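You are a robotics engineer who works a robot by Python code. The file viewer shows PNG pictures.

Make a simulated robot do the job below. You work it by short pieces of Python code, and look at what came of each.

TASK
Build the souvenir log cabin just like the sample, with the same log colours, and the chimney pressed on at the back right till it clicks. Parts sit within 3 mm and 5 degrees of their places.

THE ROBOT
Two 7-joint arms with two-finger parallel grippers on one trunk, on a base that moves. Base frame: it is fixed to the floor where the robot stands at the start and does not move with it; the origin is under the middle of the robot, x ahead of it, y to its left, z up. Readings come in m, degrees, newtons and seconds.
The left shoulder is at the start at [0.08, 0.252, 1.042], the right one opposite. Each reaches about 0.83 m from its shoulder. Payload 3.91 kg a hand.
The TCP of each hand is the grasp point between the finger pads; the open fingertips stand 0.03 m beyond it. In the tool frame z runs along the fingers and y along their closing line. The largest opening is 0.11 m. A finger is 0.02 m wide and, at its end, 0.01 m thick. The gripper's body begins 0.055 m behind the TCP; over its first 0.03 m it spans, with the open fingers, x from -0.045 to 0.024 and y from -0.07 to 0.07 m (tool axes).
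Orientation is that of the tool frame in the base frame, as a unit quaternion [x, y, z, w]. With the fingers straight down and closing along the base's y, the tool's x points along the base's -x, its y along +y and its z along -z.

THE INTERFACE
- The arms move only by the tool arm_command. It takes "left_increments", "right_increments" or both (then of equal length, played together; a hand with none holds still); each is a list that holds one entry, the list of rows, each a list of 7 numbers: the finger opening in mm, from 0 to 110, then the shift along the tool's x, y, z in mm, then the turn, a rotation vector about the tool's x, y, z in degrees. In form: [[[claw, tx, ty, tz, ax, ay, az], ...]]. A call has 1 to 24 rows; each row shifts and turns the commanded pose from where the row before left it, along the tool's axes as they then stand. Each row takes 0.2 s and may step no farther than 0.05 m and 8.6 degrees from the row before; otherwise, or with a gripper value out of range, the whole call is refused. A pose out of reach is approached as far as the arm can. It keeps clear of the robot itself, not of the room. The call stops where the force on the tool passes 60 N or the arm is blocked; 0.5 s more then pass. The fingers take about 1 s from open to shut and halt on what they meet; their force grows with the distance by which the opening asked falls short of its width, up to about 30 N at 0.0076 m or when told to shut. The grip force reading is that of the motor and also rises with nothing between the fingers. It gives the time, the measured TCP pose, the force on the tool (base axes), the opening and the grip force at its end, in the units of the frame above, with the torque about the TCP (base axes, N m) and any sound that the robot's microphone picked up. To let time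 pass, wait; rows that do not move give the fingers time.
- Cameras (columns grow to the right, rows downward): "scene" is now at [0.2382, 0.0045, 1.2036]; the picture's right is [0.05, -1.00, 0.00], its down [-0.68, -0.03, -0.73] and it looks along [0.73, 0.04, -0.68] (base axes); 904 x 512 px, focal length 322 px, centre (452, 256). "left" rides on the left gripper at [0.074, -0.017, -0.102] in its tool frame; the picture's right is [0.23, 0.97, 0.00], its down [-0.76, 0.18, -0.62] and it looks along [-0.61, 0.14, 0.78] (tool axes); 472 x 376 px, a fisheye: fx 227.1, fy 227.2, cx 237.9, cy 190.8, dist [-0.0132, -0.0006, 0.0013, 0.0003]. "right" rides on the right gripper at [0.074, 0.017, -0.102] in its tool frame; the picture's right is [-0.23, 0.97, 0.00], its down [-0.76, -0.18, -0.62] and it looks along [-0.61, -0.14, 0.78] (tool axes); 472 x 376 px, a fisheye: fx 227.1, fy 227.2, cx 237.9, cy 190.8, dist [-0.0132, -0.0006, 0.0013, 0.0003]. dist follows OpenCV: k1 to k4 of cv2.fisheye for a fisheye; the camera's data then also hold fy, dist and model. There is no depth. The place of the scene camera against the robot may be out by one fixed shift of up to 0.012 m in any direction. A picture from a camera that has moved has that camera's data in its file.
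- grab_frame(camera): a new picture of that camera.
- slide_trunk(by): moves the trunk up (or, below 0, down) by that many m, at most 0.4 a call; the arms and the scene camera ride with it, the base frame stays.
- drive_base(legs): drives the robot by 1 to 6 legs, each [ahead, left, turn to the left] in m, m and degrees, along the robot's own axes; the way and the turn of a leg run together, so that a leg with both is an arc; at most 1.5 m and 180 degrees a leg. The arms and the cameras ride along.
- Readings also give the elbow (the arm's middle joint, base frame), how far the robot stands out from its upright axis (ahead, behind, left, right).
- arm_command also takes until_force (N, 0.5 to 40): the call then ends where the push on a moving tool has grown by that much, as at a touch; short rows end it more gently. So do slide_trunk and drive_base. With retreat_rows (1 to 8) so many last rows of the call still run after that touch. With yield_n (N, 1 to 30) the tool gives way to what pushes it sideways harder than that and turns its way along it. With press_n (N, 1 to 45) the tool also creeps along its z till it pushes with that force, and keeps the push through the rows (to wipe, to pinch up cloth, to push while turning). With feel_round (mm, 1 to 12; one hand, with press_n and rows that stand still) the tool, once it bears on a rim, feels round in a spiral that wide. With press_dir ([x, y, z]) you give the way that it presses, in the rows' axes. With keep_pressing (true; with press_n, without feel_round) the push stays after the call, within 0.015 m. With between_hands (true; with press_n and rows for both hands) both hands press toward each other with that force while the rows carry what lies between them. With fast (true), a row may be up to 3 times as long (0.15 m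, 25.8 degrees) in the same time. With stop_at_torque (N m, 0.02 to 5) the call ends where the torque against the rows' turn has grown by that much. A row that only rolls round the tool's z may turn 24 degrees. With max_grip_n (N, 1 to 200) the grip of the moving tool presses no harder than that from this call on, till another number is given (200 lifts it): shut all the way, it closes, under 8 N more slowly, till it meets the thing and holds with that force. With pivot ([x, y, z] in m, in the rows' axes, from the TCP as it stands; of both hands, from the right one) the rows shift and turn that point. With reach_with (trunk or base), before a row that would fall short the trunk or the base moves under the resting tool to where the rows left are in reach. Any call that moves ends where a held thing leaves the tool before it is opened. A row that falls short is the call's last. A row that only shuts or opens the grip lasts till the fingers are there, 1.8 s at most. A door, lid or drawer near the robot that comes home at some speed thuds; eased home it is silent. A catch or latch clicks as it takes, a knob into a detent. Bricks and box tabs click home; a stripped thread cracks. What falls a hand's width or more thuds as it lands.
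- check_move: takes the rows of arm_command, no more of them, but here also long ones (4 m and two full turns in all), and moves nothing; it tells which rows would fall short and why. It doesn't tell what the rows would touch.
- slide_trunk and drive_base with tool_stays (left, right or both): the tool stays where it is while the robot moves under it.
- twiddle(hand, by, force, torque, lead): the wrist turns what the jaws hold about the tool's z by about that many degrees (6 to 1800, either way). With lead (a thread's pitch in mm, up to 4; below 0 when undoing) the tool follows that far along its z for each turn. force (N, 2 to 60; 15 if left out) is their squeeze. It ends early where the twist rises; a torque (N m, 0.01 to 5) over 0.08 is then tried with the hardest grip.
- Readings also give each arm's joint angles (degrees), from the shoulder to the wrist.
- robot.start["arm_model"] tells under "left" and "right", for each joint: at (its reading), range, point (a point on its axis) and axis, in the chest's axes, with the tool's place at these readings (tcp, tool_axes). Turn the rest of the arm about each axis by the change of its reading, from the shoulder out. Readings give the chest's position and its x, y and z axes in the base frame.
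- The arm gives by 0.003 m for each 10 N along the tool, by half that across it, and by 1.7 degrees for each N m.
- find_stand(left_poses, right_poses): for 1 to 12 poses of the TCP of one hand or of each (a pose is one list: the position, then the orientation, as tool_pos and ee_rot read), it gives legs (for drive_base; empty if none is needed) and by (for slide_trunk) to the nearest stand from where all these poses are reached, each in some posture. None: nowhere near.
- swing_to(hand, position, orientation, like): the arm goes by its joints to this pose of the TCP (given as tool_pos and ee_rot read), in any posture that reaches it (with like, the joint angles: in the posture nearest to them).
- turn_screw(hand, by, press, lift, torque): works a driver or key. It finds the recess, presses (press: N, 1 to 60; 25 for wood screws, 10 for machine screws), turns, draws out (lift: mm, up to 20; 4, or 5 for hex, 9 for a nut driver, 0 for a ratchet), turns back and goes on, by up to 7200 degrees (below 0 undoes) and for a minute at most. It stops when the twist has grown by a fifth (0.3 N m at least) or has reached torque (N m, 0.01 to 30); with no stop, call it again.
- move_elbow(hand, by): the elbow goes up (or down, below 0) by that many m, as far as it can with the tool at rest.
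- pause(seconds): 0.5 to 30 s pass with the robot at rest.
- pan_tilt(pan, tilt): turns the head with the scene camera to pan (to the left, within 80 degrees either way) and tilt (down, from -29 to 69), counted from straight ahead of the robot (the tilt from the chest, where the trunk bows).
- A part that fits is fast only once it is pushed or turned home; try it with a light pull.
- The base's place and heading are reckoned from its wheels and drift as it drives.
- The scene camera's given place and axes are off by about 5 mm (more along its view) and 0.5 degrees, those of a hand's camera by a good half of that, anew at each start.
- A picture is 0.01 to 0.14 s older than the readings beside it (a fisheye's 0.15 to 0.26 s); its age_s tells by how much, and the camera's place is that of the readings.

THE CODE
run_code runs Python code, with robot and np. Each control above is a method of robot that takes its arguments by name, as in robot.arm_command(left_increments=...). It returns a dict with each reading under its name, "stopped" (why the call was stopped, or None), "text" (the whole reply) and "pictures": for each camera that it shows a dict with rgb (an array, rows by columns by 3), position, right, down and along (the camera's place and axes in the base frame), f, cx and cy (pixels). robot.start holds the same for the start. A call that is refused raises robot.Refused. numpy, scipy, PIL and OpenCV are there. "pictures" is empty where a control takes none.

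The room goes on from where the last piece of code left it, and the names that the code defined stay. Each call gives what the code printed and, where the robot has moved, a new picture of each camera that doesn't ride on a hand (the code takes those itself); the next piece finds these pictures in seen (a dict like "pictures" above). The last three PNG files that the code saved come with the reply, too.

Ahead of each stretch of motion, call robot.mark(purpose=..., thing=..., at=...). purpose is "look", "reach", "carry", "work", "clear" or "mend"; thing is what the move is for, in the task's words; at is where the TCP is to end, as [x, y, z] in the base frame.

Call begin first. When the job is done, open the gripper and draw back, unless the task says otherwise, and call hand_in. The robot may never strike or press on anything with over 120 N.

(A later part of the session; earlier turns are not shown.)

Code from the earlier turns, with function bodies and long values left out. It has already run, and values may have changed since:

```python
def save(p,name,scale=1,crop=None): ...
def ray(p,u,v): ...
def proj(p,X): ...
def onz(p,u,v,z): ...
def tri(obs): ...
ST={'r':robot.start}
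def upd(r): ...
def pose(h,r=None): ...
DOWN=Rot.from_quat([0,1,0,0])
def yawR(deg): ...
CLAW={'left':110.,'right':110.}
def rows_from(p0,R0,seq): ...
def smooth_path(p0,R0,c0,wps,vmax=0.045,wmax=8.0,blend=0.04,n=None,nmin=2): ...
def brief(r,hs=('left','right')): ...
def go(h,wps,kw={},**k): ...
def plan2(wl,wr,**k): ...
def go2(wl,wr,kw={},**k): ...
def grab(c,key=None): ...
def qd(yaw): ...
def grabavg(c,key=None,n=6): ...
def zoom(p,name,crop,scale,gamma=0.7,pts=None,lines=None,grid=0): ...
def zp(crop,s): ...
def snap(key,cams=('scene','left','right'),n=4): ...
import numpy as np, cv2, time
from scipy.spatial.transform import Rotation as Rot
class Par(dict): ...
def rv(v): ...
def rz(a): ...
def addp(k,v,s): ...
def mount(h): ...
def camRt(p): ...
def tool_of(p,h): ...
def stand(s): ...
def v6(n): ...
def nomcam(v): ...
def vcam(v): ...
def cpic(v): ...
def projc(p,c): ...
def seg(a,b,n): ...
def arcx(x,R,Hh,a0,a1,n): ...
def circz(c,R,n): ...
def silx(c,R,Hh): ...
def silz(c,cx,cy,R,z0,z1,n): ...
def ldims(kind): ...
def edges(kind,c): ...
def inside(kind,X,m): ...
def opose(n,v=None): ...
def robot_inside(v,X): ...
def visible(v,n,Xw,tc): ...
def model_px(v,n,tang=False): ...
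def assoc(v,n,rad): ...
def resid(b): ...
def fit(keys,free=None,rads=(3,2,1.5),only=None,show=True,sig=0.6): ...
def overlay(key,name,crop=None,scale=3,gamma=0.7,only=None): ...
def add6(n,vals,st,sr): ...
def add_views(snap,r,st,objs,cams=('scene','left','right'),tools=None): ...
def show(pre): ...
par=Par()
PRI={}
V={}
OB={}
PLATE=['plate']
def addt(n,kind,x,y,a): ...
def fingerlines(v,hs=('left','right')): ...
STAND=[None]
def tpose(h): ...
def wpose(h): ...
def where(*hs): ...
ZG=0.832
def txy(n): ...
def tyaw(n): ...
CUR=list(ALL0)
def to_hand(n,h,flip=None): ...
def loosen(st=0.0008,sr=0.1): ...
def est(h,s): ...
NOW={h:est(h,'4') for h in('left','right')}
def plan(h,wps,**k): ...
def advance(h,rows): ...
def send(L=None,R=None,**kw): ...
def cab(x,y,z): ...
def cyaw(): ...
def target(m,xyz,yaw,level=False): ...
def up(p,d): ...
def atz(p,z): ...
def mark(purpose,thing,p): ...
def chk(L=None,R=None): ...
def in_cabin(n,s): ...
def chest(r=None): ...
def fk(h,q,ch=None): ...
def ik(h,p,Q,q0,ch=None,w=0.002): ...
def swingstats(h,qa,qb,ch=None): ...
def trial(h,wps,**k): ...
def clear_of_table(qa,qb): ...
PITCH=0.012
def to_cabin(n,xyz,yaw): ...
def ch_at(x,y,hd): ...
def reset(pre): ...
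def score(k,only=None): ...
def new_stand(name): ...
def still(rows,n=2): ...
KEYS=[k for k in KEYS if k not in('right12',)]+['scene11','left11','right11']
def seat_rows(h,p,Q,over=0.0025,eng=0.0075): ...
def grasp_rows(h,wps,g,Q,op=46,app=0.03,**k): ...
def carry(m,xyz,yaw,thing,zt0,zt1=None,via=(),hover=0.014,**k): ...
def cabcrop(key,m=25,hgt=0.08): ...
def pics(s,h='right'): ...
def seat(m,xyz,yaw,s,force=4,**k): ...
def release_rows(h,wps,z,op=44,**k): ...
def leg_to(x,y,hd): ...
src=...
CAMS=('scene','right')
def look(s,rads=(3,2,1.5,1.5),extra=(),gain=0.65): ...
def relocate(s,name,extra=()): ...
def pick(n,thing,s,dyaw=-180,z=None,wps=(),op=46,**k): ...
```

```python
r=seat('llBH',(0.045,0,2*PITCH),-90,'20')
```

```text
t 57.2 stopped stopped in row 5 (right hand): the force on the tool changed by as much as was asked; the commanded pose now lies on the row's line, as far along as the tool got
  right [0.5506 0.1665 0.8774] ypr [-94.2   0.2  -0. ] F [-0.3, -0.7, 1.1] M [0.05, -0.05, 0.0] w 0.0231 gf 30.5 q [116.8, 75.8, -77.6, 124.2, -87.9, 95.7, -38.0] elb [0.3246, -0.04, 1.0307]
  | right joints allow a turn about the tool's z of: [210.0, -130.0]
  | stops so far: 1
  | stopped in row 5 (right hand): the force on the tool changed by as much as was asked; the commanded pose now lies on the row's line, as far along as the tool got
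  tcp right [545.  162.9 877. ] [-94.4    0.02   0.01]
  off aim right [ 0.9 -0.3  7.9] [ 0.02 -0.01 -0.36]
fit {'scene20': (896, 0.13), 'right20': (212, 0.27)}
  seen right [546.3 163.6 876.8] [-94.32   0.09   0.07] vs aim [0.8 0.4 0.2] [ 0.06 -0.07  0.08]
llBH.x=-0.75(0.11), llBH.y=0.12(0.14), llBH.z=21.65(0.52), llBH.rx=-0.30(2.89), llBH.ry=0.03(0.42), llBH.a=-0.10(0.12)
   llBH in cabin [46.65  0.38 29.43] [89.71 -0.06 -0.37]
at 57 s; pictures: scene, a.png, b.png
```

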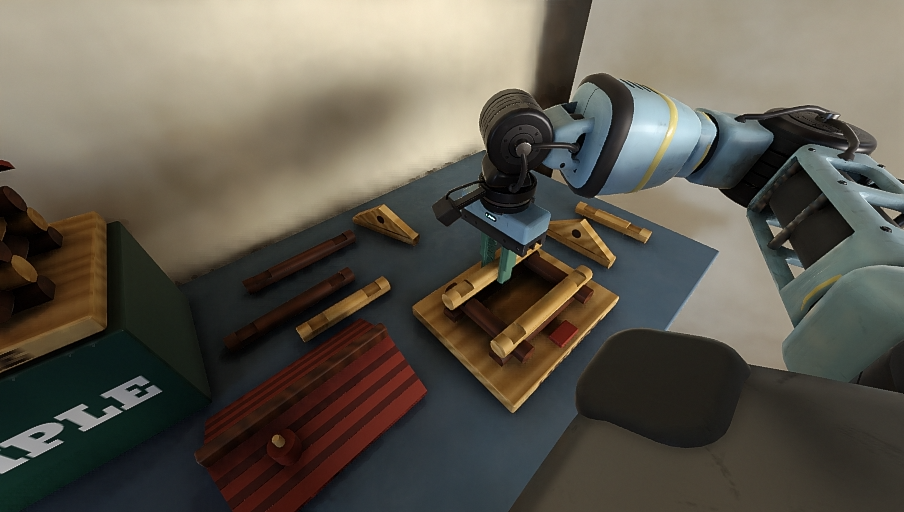

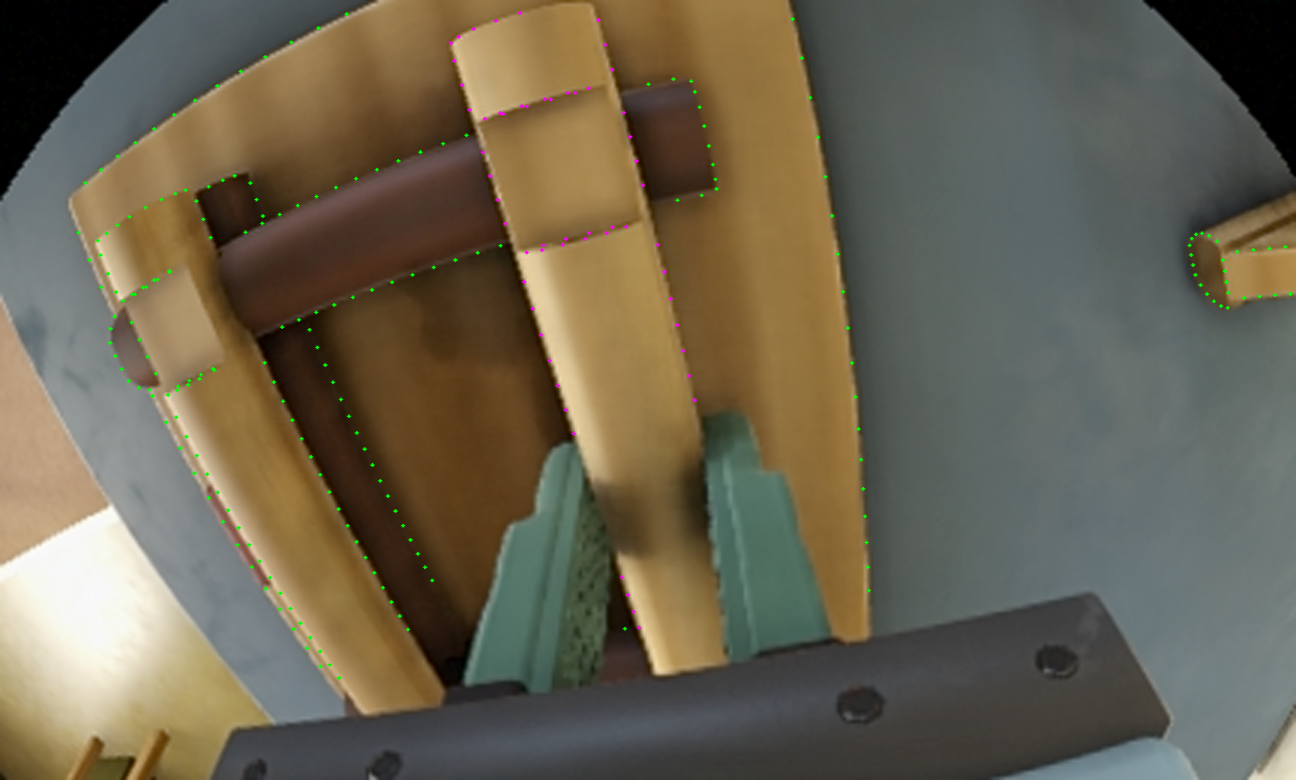

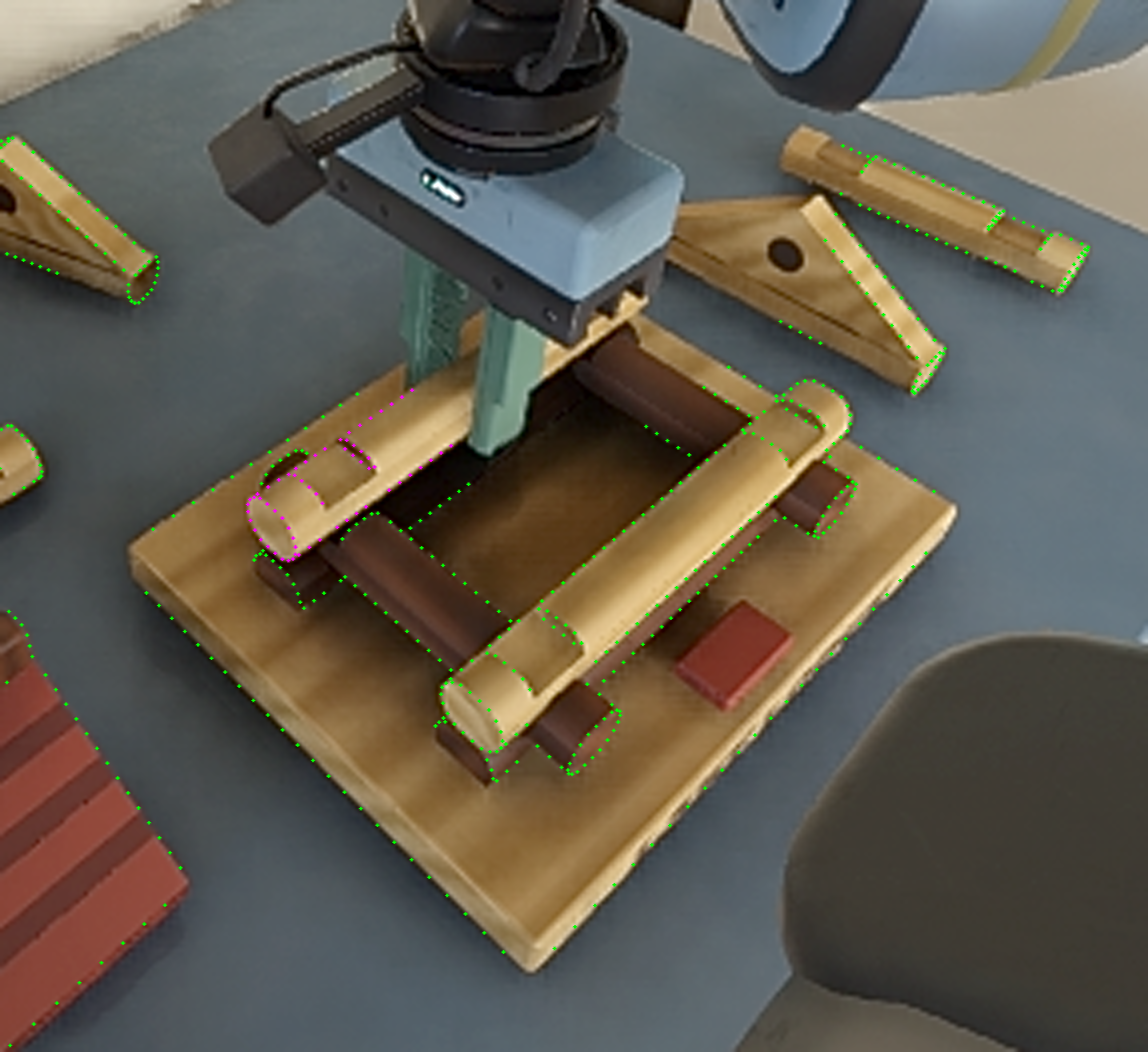

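```python
def nudge(h,d,dyaw=0,n=2,ns=1,**kw):
    p0,Q0=NOW[h]; Rp,_=opose(PLATE[0]); d=Rp@np.array(d)/1000
    seq=[(p0+d*i/n,Rot.from_euler('z',dyaw*i/n,degrees=True)*Q0,CLAW[h]) for i in range(1,n+1)]
    return send(**{'R' if h=='right' else 'L':still(rows_from(p0,Q0,seq),ns)},**kw)
mark('mend','light long log',target('llBH',(0.045,0,2*PITCH),-90)[0])
r=nudge('right',[-1.0,-0.1,0.3],0.1); look('21',gain=1); in_cabin('llBH','21')
```

```text
t 58.0 stopped None
  right [0.5497 0.1659 0.8767] ypr [-94.1   0.2  -0. ] F [0.8, 0.3, -1.0] M [0.01, 0.0, -0.01] w 0.0231 gf 30.3 q [116.7, 76.1, -77.5, 124.5, -87.9, 95.7, -37.9] elb [0.3244, -0.0381, 1.0344]
  | right joints allow a turn about the tool's z of: [210.0, -130.0]
  | stops so far: 1
  tcp right [545.2 164.  876.1] [-94.41   0.23  -0.03]
  off aim right [ 0.2 -0.  -1.3] [ 0.17  0.07 -0.16]
fit {'scene21': (899, 0.13), 'right21': (207, 0.24)}
  seen right [545.6 163.2 876.5] [-94.36   0.21   0.01] vs aim [ 0.5 -0.3 -0.5] [ 0.15  0.03 -0.11]
llBH.x=-0.76(0.11), llBH.y=0.01(0.15), llBH.z=22.33(0.58), llBH.rx=-0.31(2.90), llBH.ry=0.09(0.46), llBH.a=-0.06(0.13)
   llBH in cabin [45.8  -0.08 28.42] [89.71 -0.12 -0.32]
at 58 s; pictures: scene
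```

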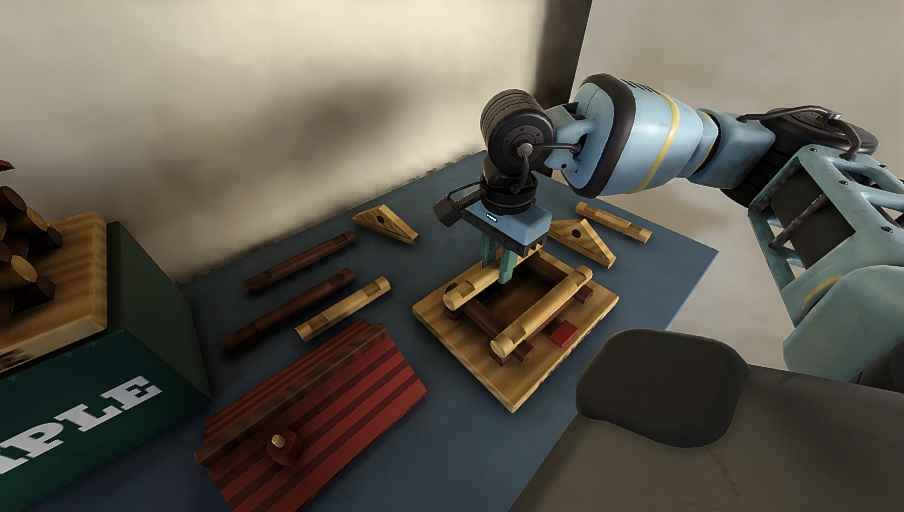

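```python
p,Q=target('llBH',(0.0446,0,2*PITCH),-90); mark('carry','light long log',p)
p0,Q0=NOW['right']; h0=p0[2]-p[2]
b=rows_from(p0,Q0,[(up(p,h0-0.0008),Q,0),(up(p,0.0015),Q,0),(up(p,-0.0005),Q,0),(up(p,-0.0025),Q,0)])
r=send(R=b,until_force=4); look('22',gain=1); in_cabin('llBH','22'); pics('22')
```

```text
t 59.1 stopped None
  right [0.5488 0.1654 0.8714] ypr [-93.8  -0.1  -0.2] F [2.5, -1.1, 1.1] M [0.1, -0.07, -0.12] w 0.0231 gf 29.7 q [116.1, 76.1, -77.8, 124.7, -88.5, 95.4, -38.1] elb [0.3201, -0.0442, 1.0333]
  | right joints allow a turn about the tool's z of: [210.0, -130.0]
  | stops so far: 1
  tcp right [543.9 162.5 870.7] [-94.12  -0.19  -0.18]
  off aim right [-0.3 -1.   0.8] [-0.17  0.19 -0.06]
fit {'scene22': (882, 0.13), 'right22': (208, 0.26)}
  seen right [543.7 163.  871.6] [-94.11  -0.16  -0.19] vs aim [-0.7 -0.4  2.1] [-0.15  0.2  -0.05]
llBH.x=-0.75(0.11), llBH.y=0.10(0.15), llBH.z=21.66(0.58), llBH.rx=-0.04(2.91), llBH.ry=-0.00(0.46), llBH.a=-0.14(0.14)
   llBH in cabin [43.95 -0.52 24.24] [89.88  0.16  0.15]
at 59 s; pictures: scene, a.png, b.png
```

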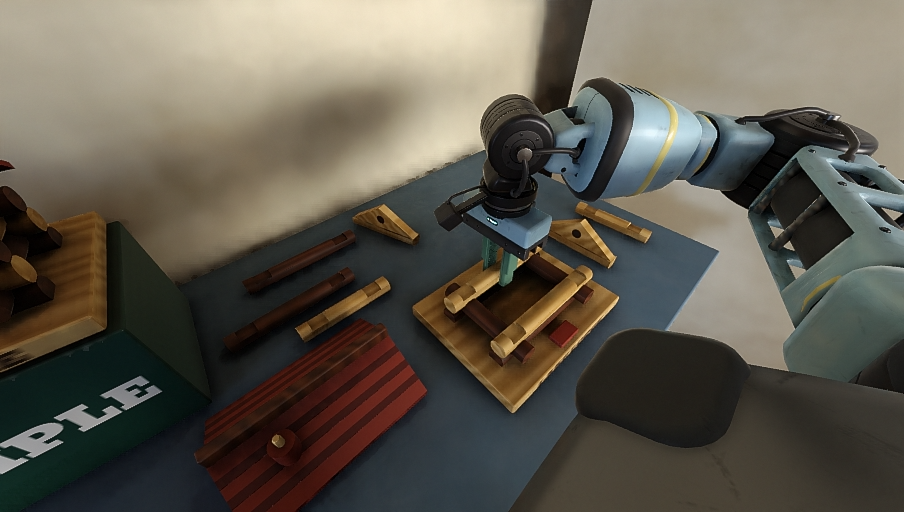

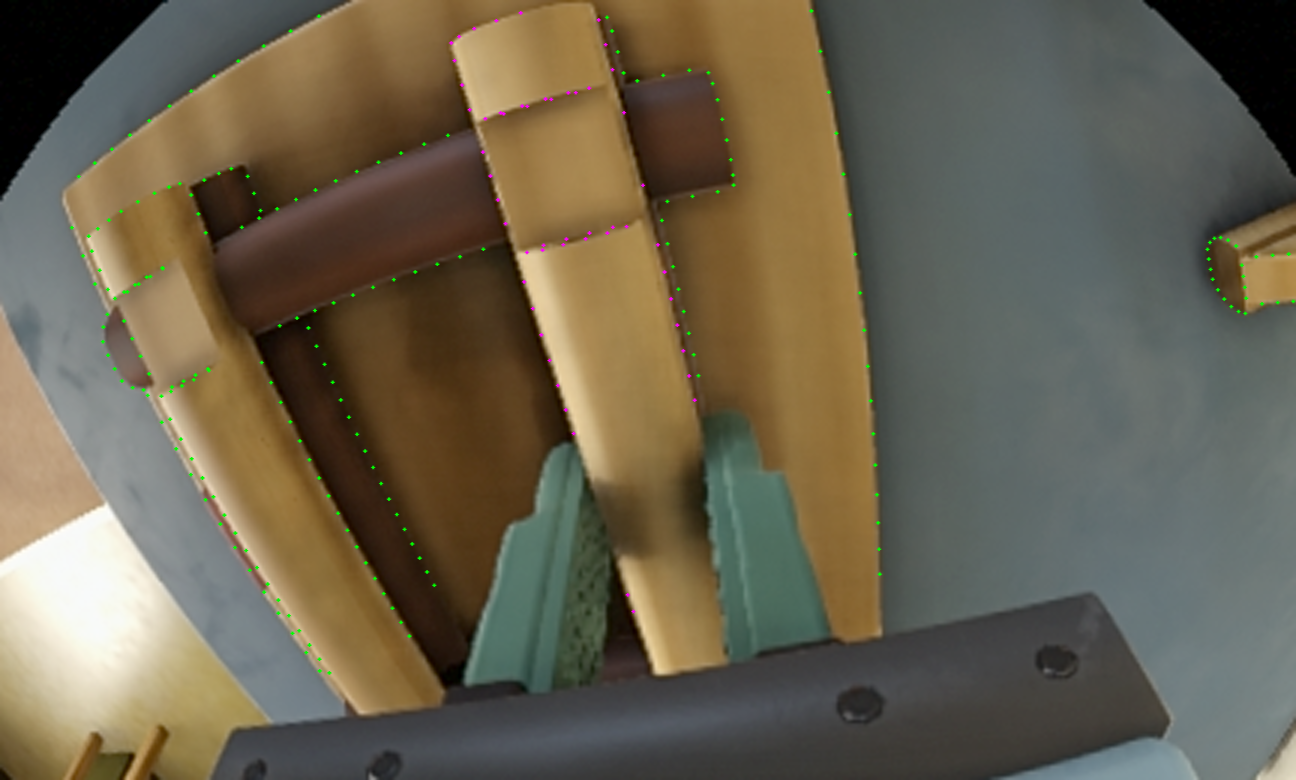

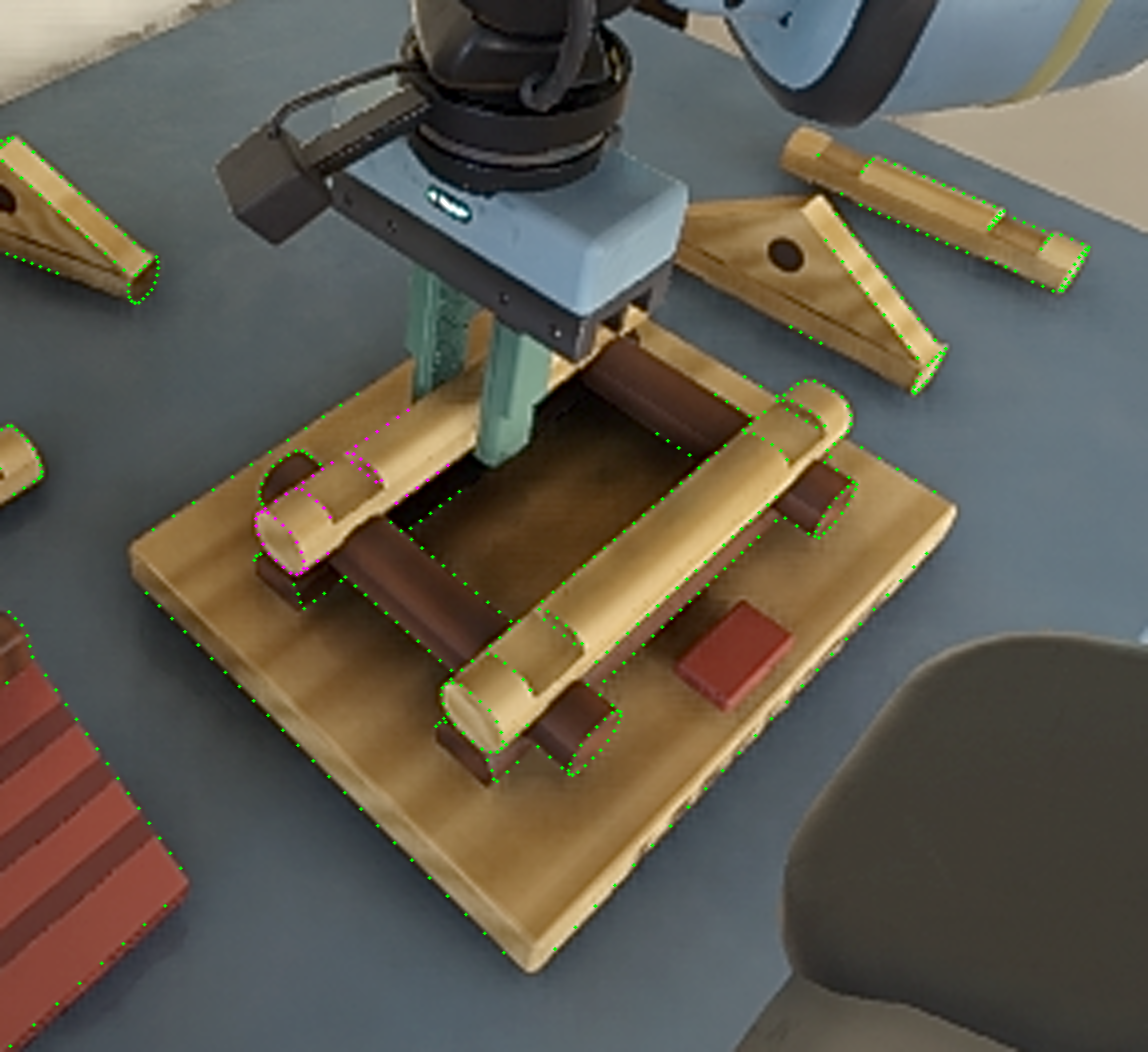

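```python
def let_go(n,thing,s,op=44):
    R,t=opose(n+'H',V['scene'+s]); Rp,_=opose(PLATE[0]); xyz=Rp.T@(t-cab(0,0,0)); yaw=Rot.from_matrix(Rp.T@R).as_euler('ZYX',degrees=True)[0]
    mark('clear',thing,NOW['right'][0]); r=send(R=[[float(op)]+[0.]*6]); to_cabin(n,xyz,yaw); return r
def remeasure(s):
    pre=tuple(n+'.' for n in CUR if OB[n]['on']=='cabin')
    fit([c+x for x in s for c in CAMS],rads=(1.5,1.5),free=lambda k:k.startswith(pre),show=False)
    for n in pre:
        t,a=v6(n[:-1]); print('  ',n,(t*1000).round(1),np.degrees(a).round(1))
        for k in('x','y','z','rx','ry','a'): PRI[n+k]=(par[n+k],0.0005 if k in 'xyz' else np.radians(0.4))
NOW['right']=(NOW['right'][0]+[-0.0002,0,-0.0014],NOW['right'][1])
let_go('llB','light long log','22'); p0,Q0=NOW['right']
r=pick('lsB','light short log','23',wps=[(atz(p0,0.925),Q0,44),(txy('lsB')+[0.92],yawR(tyaw('lsB')-180),46)]); remeasure(['23'])
```

```text
t 59.7 stopped None
  right [0.5475 0.1663 0.871 ] ypr [-93.8  -0.2  -0.3] F [-0.4, 0.6, -0.1] M [0.03, -0.01, 0.01] w 0.0438 gf 0.1 q [116.0, 76.2, -77.9, 124.7, -88.6, 95.2, -38.1] elb [0.3222, -0.0392, 1.036]
  | right joints allow a turn about the tool's z of: [210.0, -130.0]
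  | stops so far: 1
  tcp right [543.9 162.  870.7] [-94.08  -0.23  -0.25]
  off aim right [-0.  -0.4 -0. ] [-0.07  0.06  0.03]
check 19 every row is in reach
t 64.4 stopped None
  right [ 0.4948 -0.1395  0.833 ] ypr [-179.8    0.    -0.1] F [-0.5, -0.4, -0.1] M [-0.02, -0.01, 0.02] w 0.023 gf 30.2 q [109.1, 98.3, -81.0, 88.7, -87.7, 84.7, -10.3] elb [0.1969, -0.0587, 1.0498]
  | right joints allow a turn about the tool's z of: [180.0, -160.0]
  | stops so far: 1
  tcp right [ 487.6 -142.5  831.7] [-179.9     0.18   -0.03]
  off aim right [ 0.8  0.6 -0.3] [ 0.03 -0.18  0.47]
lsBH [-0.1202  0.4652 22.4755]
fit {'scene23': (1047, 0.15), 'right23': (185, 0.2)}
  seen right [ 487.7 -142.4  832.1] [-179.88    0.17   -0.06] vs aim [0.1 0.6 0.1] [ 0.06 -0.17  0.48]
lsBH.x=-0.07(0.07), lsBH.y=0.36(0.16), lsBH.z=22.84(0.30), lsBH.rx=0.19(2.26), lsBH.ry=0.32(0.23), lsBH.a=-0.47(0.18)
{'plate': (7, 1.86), 'sillF': (18, 0.27), 'sillB': (8, 0.35), 'gR': (63, 0.18), 'dsBC': (20, 0.58), 'llFC': (59, 0.16), 'llBC': (5, 0.2), 'lsBH': (54, 0.19)}
   dsBC. [ -0.5 -69.7  12.2] [ 0.   0.3 -0.6]
   dsAC. [-0.2 69.9 11.7] [0.  0.  0.1]
   llFC. [-45.8   0.2  23.9] [ 0.   0.1 90. ]
   llBC. [44.1 -0.3 24. ] [-0.1 -0.  90. ]
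at 64 s; pictures: scene, c.png
```

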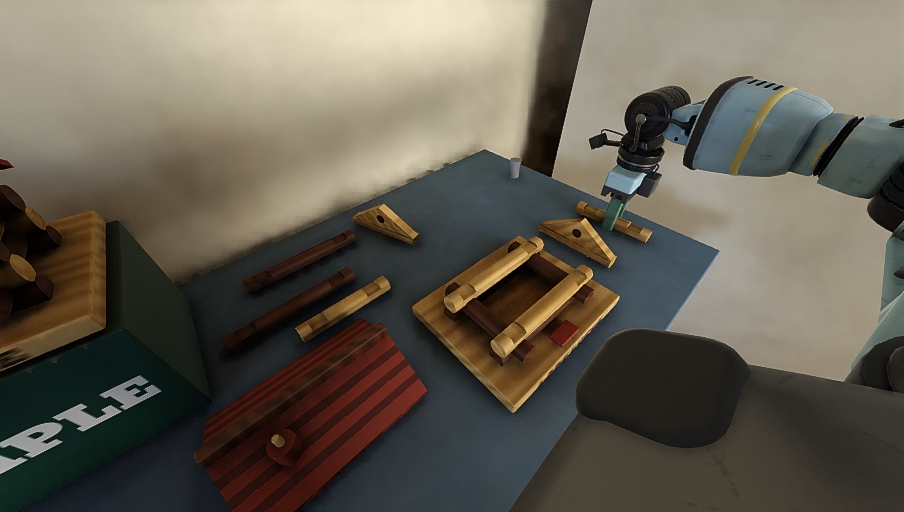

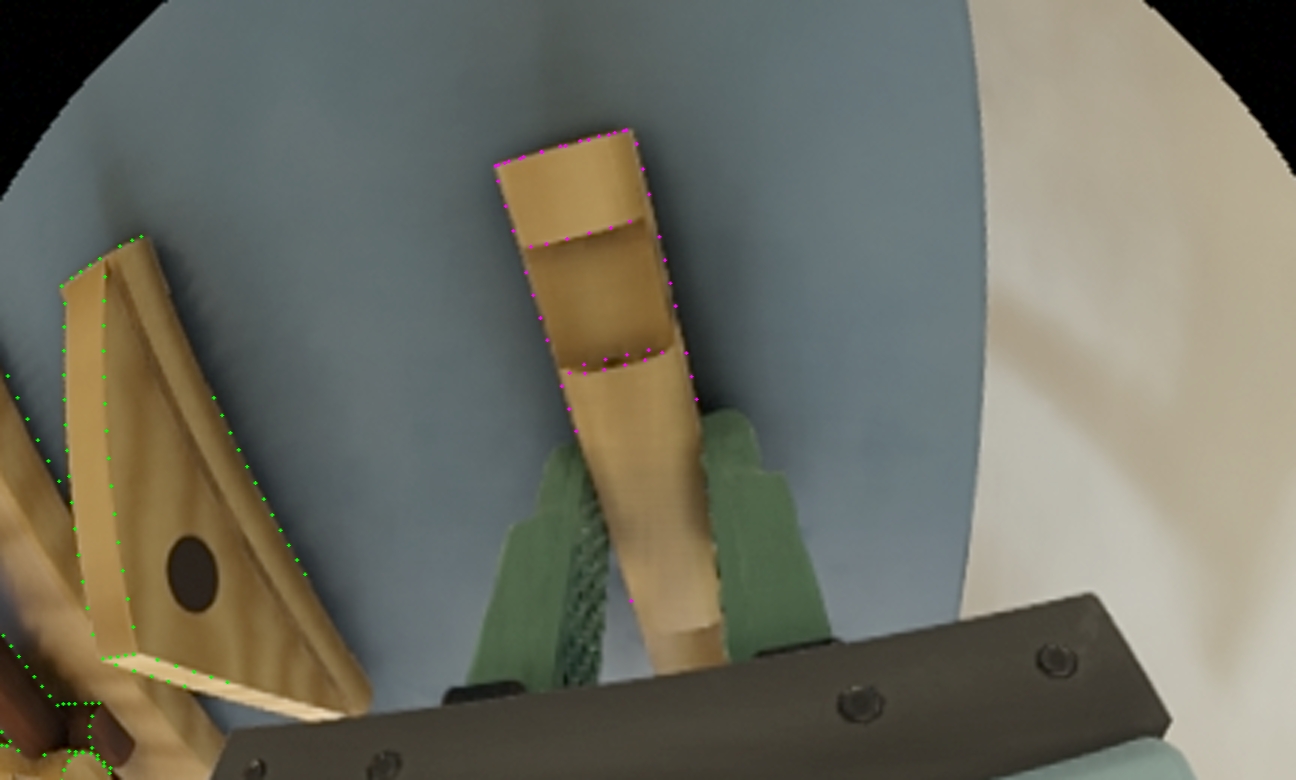

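```python
def carry(m,xyz,yaw,thing,zt0,zt1=None,via=(),hover=0.013,**k):
    h=OB[m]['on']; p,Q=target(m,xyz,yaw); p0,Q0=NOW[h]
    seq=smooth_path(p0,Q0,0,[(atz(p0,zt0),Q0,0),*via,(atz(p,zt1 or zt0),Q,0),(up(p,hover+0.008),Q,0)],blend=0.03,**k)
    seq+=[(up(p,hover+d),Q,0) for d in(0.004,0.0015,0)]
    rows=still(rows_from(p0,Q0,seq),1); assert chk(R=rows)
    mark('carry',thing,p); r=send(R=rows); assert not r['stopped']; return r
carry('lsBH',(-0.0006,-0.070,3*PITCH),-180,'light short log',0.92,0.932)
look('24',gain=0.5); in_cabin('lsBH','24'); print(score('right24')); pics('24')
```

```text
check 14 every row is in reach
t 67.3 stopped None
  right [0.5006 0.0975 0.8965] ypr [176.6  -0.2   0.2] F [-0.6, 1.1, -0.3] M [0.0, 0.03, 0.01] w 0.023 gf 29.8 q [113.2, 90.9, -70.7, 127.4, -84.3, 97.4, 40.1] elb [0.2394, -0.0577, 1.0483]
  | right joints allow a turn about the tool's z of: [130.0, -210.0]
  | stops so far: 1
  tcp right [494.5  96.7 896.7] [176.25  -0.21   0.16]
  off aim right [ 0.9 -0.8 -1.6] [-0.14  0.22 -0.09]
fit {'scene24': (909, 0.14), 'right24': (444, 0.18)}
  seen right [494.9  96.4 897.8] [176.29  -0.22   0.15] vs aim [ 0.5 -0.1  0.2] [-0.13  0.23 -0.06]
lsBH.x=-0.05(0.08), lsBH.y=-0.04(0.15), lsBH.z=23.38(0.25), lsBH.rx=-0.76(2.44), lsBH.ry=0.40(0.23), lsBH.a=-0.66(0.17)
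   lsBH in cabin [ -0.14 -69.69  48.67] [-0.25  0.62 -0.91]
{'plate': (60, 0.14), 'sillF': (11, 0.21), 'sillB': (24, 1.25), 'gR': (87, 0.15), 'roof': (68, 0.19), 'dsAC': (46, 0.52), 'llFC': (44, 0.25), 'llBC': (90, 0.09), 'lsBH': (52, 0.18)}
at 67 s; pictures: scene, a.png, b.png
```

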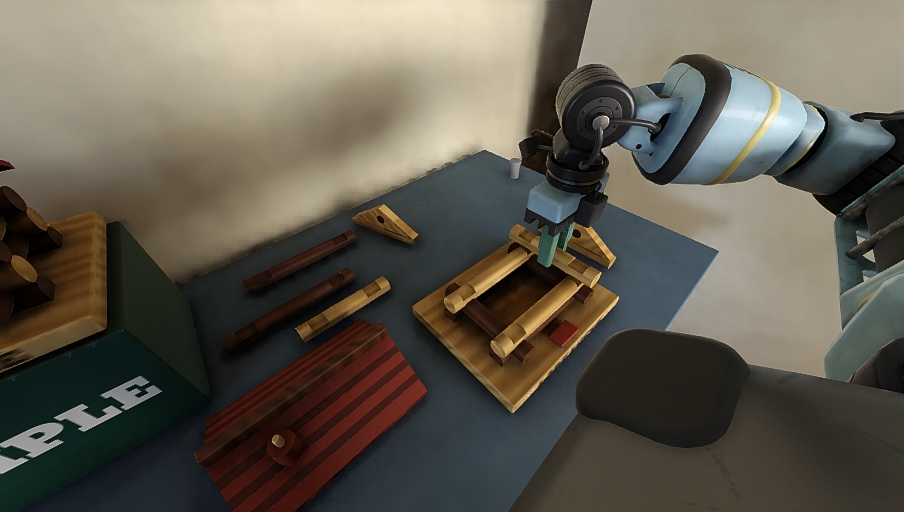

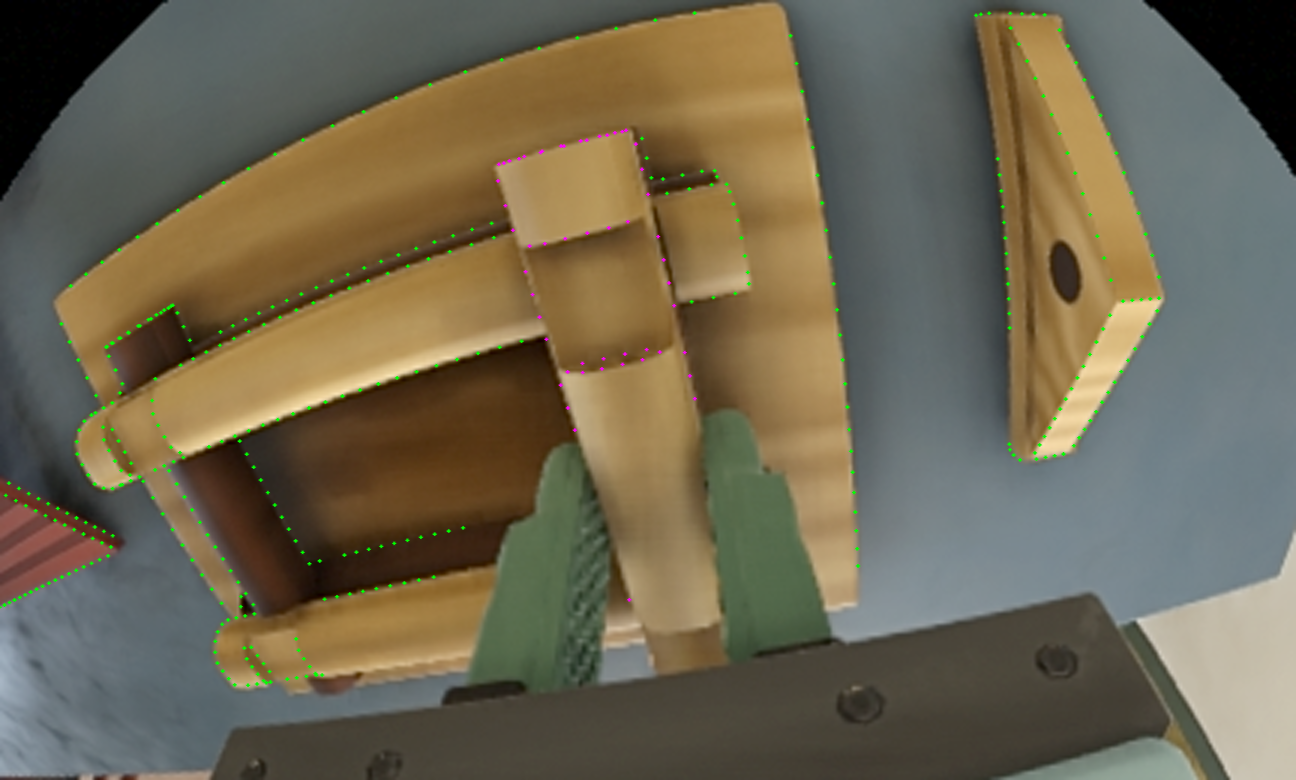

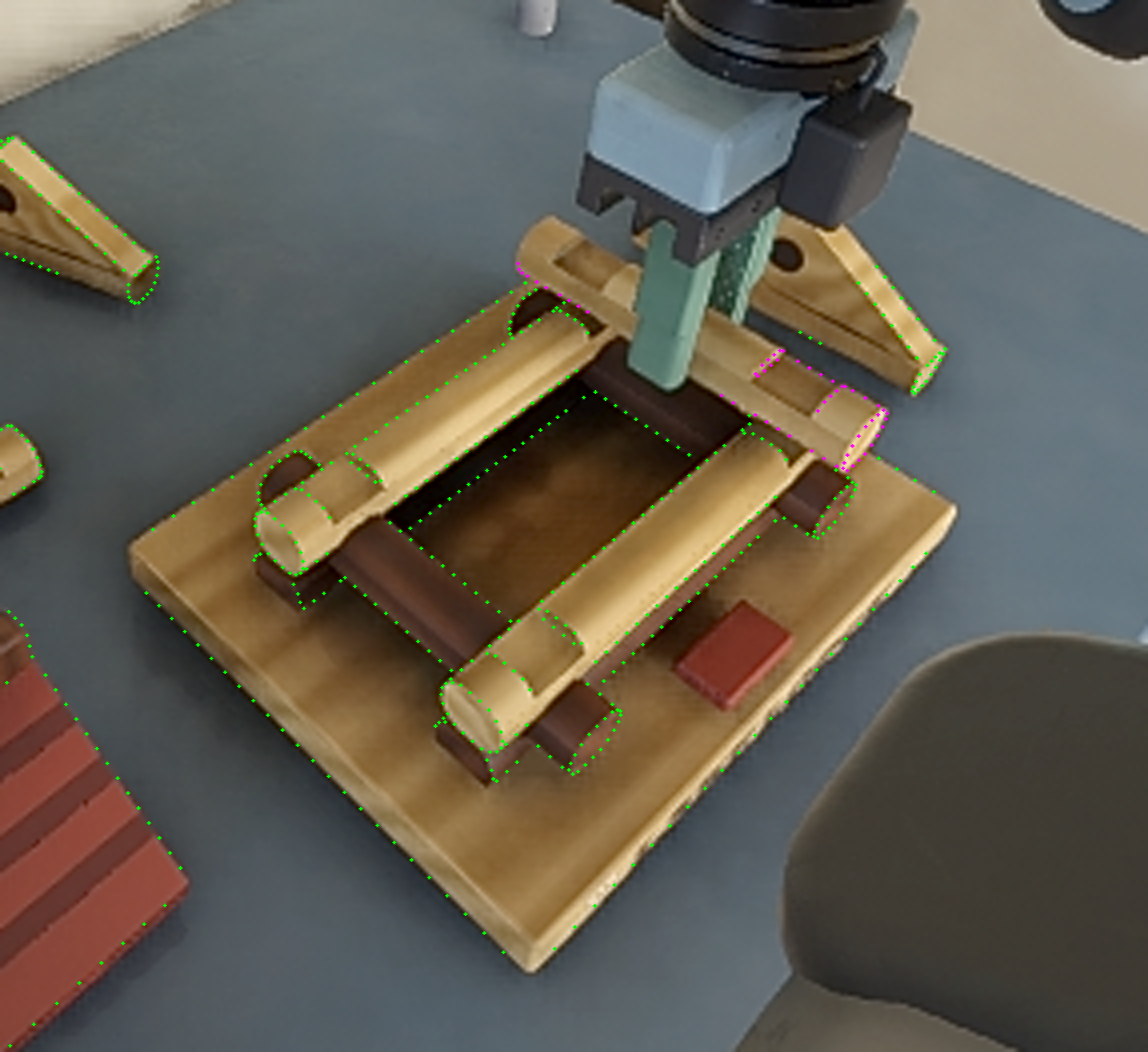

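```python
def seat(m,xyz,yaw,s,force=4,**k):
    h=OB[m]['on']; p,Q=target(m,xyz,yaw)
    r=send(R=seat_rows(h,p,Q,**k),until_force=force)
    if r['stopped']: NOW[h]=(atz(p,NOW[h][0][2]),Q)
    look(s,rads=(2.5,2,1.5,1.5),gain=0.6); in_cabin(m,s); pics(s,h); return r
r=seat('lsBH',(-0.0006,-0.070,3*PITCH),-180.2,'25')
```

```text
t 69.0 stopped None
  right [0.5006 0.097  0.8856] ypr [176.4   0.1  -0. ] F [0.9, 0.6, 2.0] M [0.02, -0.07, 0.02] w 0.023 gf 30.1 q [111.6, 91.6, -71.7, 127.8, -85.8, 94.8, 39.6] elb [0.2339, -0.0581, 1.045]
  | right joints allow a turn about the tool's z of: [130.0, -210.0]
  | stops so far: 1
  tcp right [493.9  95.5 885. ] [176.24   0.02   0.08]
  off aim right [ 0.6 -1.2  2. ] [-0.08 -0.01 -0.09]
fit {'scene25': (881, 0.15), 'right25': (415, 0.21)}
  seen right [495.   95.7 884.7] [176.32   0.09   0.02] vs aim [ 0.7 -0.3  2.1] [-0.03 -0.09 -0.02]
lsBH.x=-0.08(0.08), lsBH.y=0.22(0.12), lsBH.z=23.15(0.22), lsBH.rx=0.17(2.68), lsBH.ry=0.34(0.21), lsBH.a=-0.49(0.13)
   lsBH in cabin [  0.12 -70.56  35.83] [-0.05  0.25  0.14]
at 69 s; pictures: scene, a.png, b.png
```

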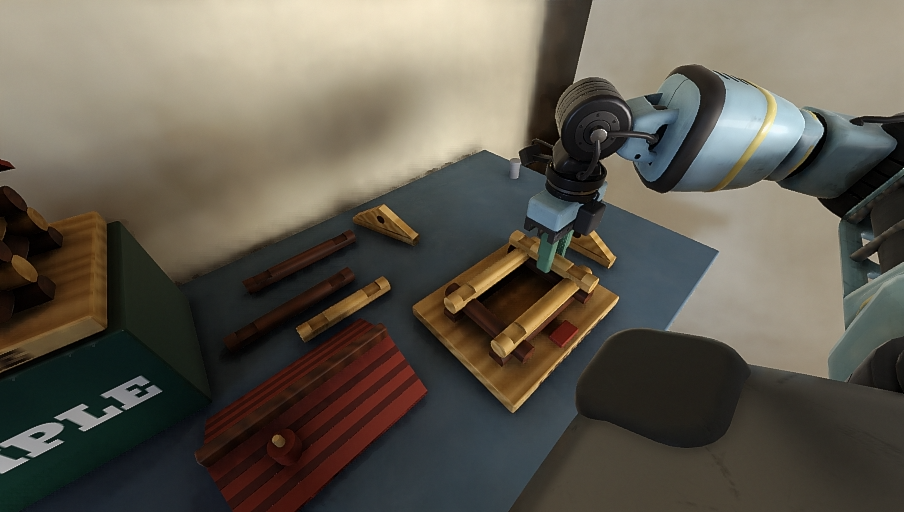

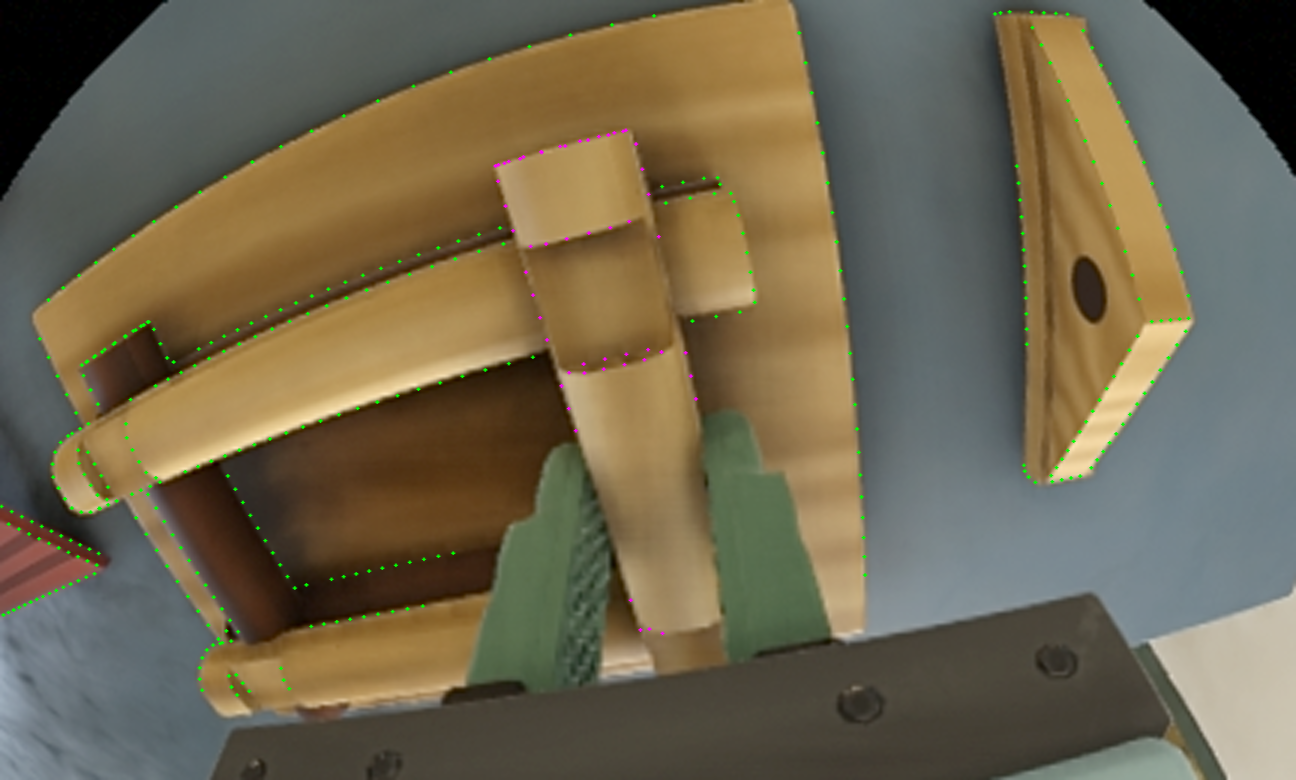

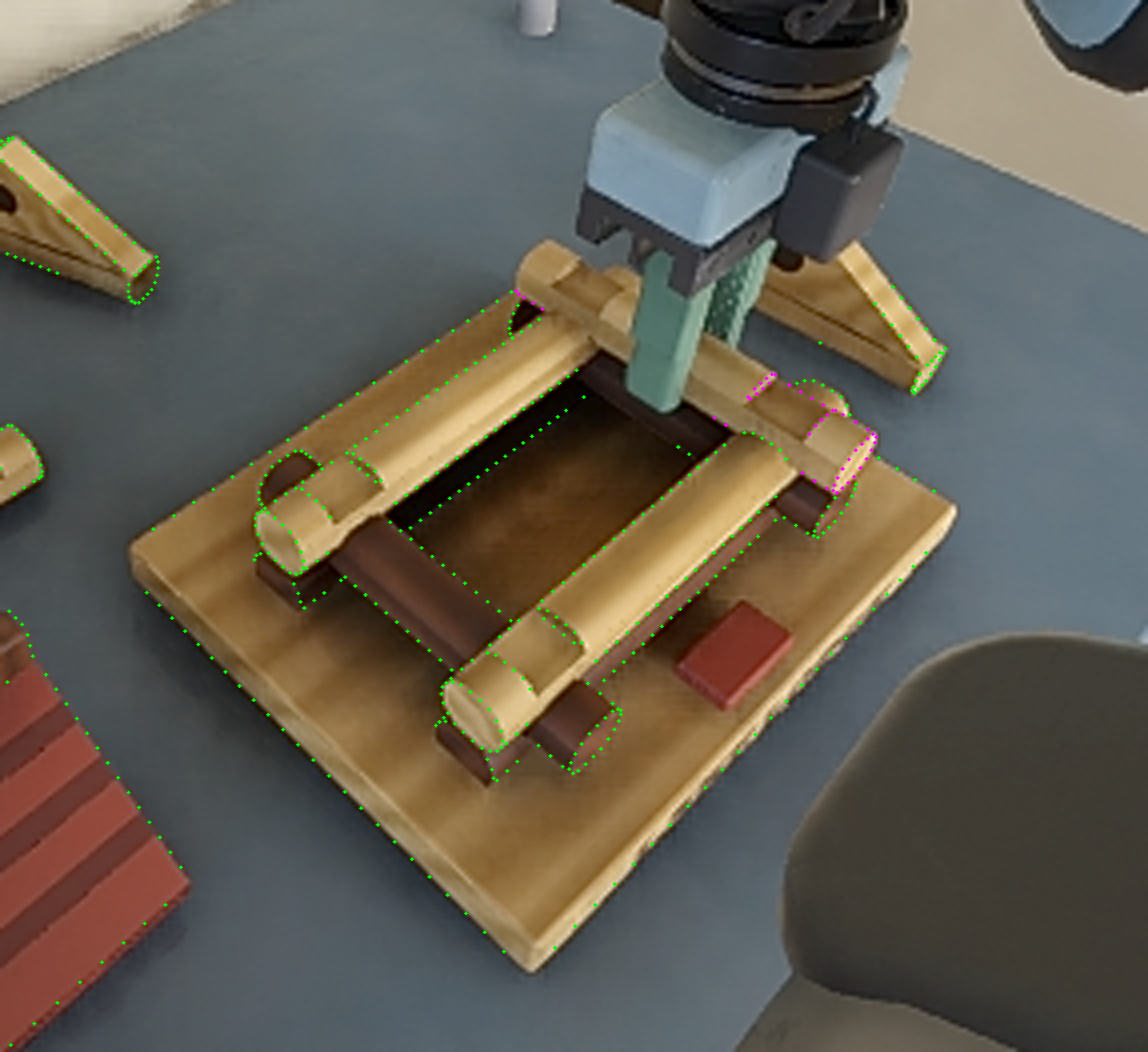

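```python
let_go('lsB','light short log','25'); p0,Q0=NOW['right']
def gpose(n,off=(0,0),z=None,dyaw=-180):
    R,t=opose(n); return atz(t+R@np.array([off[0],off[1],0]),z or ZG),yawR(tyaw(n)+dyaw)
def approach(g,Q,thing,wps,op,h=0.03,**k):
    p0,Q0=NOW['right']; seq=smooth_path(p0,Q0,CLAW['right'],list(wps)+[(up(g,h+0.005),Q,op)],blend=0.025,**k)+[(up(g,h+0.0015),Q,op),(up(g,h),Q,op)]
    rows=still(rows_from(p0,Q0,seq),1); assert chk(R=rows); mark('reach',thing,g); r=send(R=rows); assert not r['stopped']; return r
def close_on(n,g,Q,s,op,**kw):
    rows=plan('right',[(g,Q,op)],vmax=0.012)+[[0.]*7]; r=send(R=rows,**kw); assert not r['stopped']
    to_hand(n,'right'); look(s); print(score('right'+s)); overlay('right'+s,'c.png',(20,0,452,260),3); return r
g,Q=gpose('lsA',(-0.017,-0.001))
r=approach(g,Q,'light short log',[(atz(p0,0.935),Q0,44),(atz(g,0.915),Q,36)],36,h=0.028)
look('26',extra=('lsA.','roof.','dl1.','dl2.')); remeasure(['26']); print(score('right26'))
g,Q=gpose('lsA',(-0.017,-0.001)); Rr,tr=opose('roof'); print('corner in tool',Q.inv().apply(tr+Rr@np.array([-par['RL'],-par['RW'],par['RB']])-g)*1000)
overlay('right26','a.png',(20,0,452,260),3);
```

```text
t 69.6 stopped None
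  right [0.499  0.0976 0.882 ] ypr [176.4   0.1  -0. ] F [-0.1, -0.8, -0.2] M [-0.02, -0.01, -0.01] w 0.044 gf 0.1 q [111.4, 91.6, -71.8, 127.9, -86.0, 94.6, 39.6] elb [0.2339, -0.0609, 1.0482]
  | right joints allow a turn about the tool's z of: [130.0, -210.0]
  | stops so far: 1
  tcp right [493.8  94.3 882.5] [176.34   0.08   0.02]
  off aim right [-0.6 -1.3 -2.2] [-0.01 -0.03  0.02]
check 18 every row is in reach
t 73.3 stopped None
  right [0.6924 0.3343 0.8585] ypr [-92.9  -0.2  -0.1] F [-0.4, -0.4, -0.7] M [0.0, 0.02, 0.0] w 0.035 gf 0.2 q [117.1, 36.7, -80.1, 94.2, -94.7, 96.6, -30.8] elb [0.498, 0.0991, 1.0175]
  | right joints allow a turn about the tool's z of: [200.0, -140.0]
  | stops so far: 1
  tcp right [688.1 331.9 857.1] [-93.04  -0.21  -0.08]
  off aim right [ 2.2 -1.2 -2.9] [-0.2   0.09 -0.17]
fit {'scene26': (749, 0.16), 'right26': (267, 0.23)}
  seen right [688.1 332.6 857.7] [-93.04  -0.17  -0.06] vs aim [ 2.   0.  -2.3] [-0.17  0.07 -0.17]
lsA.x=685.39(0.17), lsA.y=349.43(0.17), lsA.a=86.88(0.09), dl1.x=743.95(0.19), dl1.y=402.37(0.19), dl1.a=89.20(0.13), dl2.x=831.49(0.26), dl2.y=342.90(0.22), dl2.a=87.27(0.15), roof.x=583.34(0.16), roof.y=452.99(0.14), roof.a=88.11(0.08)
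   dsBC. [ -0.6 -69.7  12.1] [ 0.   0.2 -0.6]
   dsAC. [-0.4 70.  11.6] [0. 0. 0.]
   llFC. [-45.6   0.2  24.1] [ 0.   0.1 90.1]
   llBC. [44.3 -0.1 24.1] [-0.1  0.1 90.2]
   lsBC. [ -0.1 -70.   36.4] [-0.   0.1 -0.3]
{'plate': (23, 0.98), 'lsA': (104, 0.2), 'dl1': (58, 0.15), 'dl2': (62, 0.22), 'roof': (63, 0.44)}
corner in tool [ 11.2002 -29.1233  26.9215]
at 73 s; pictures: scene, a.png
```

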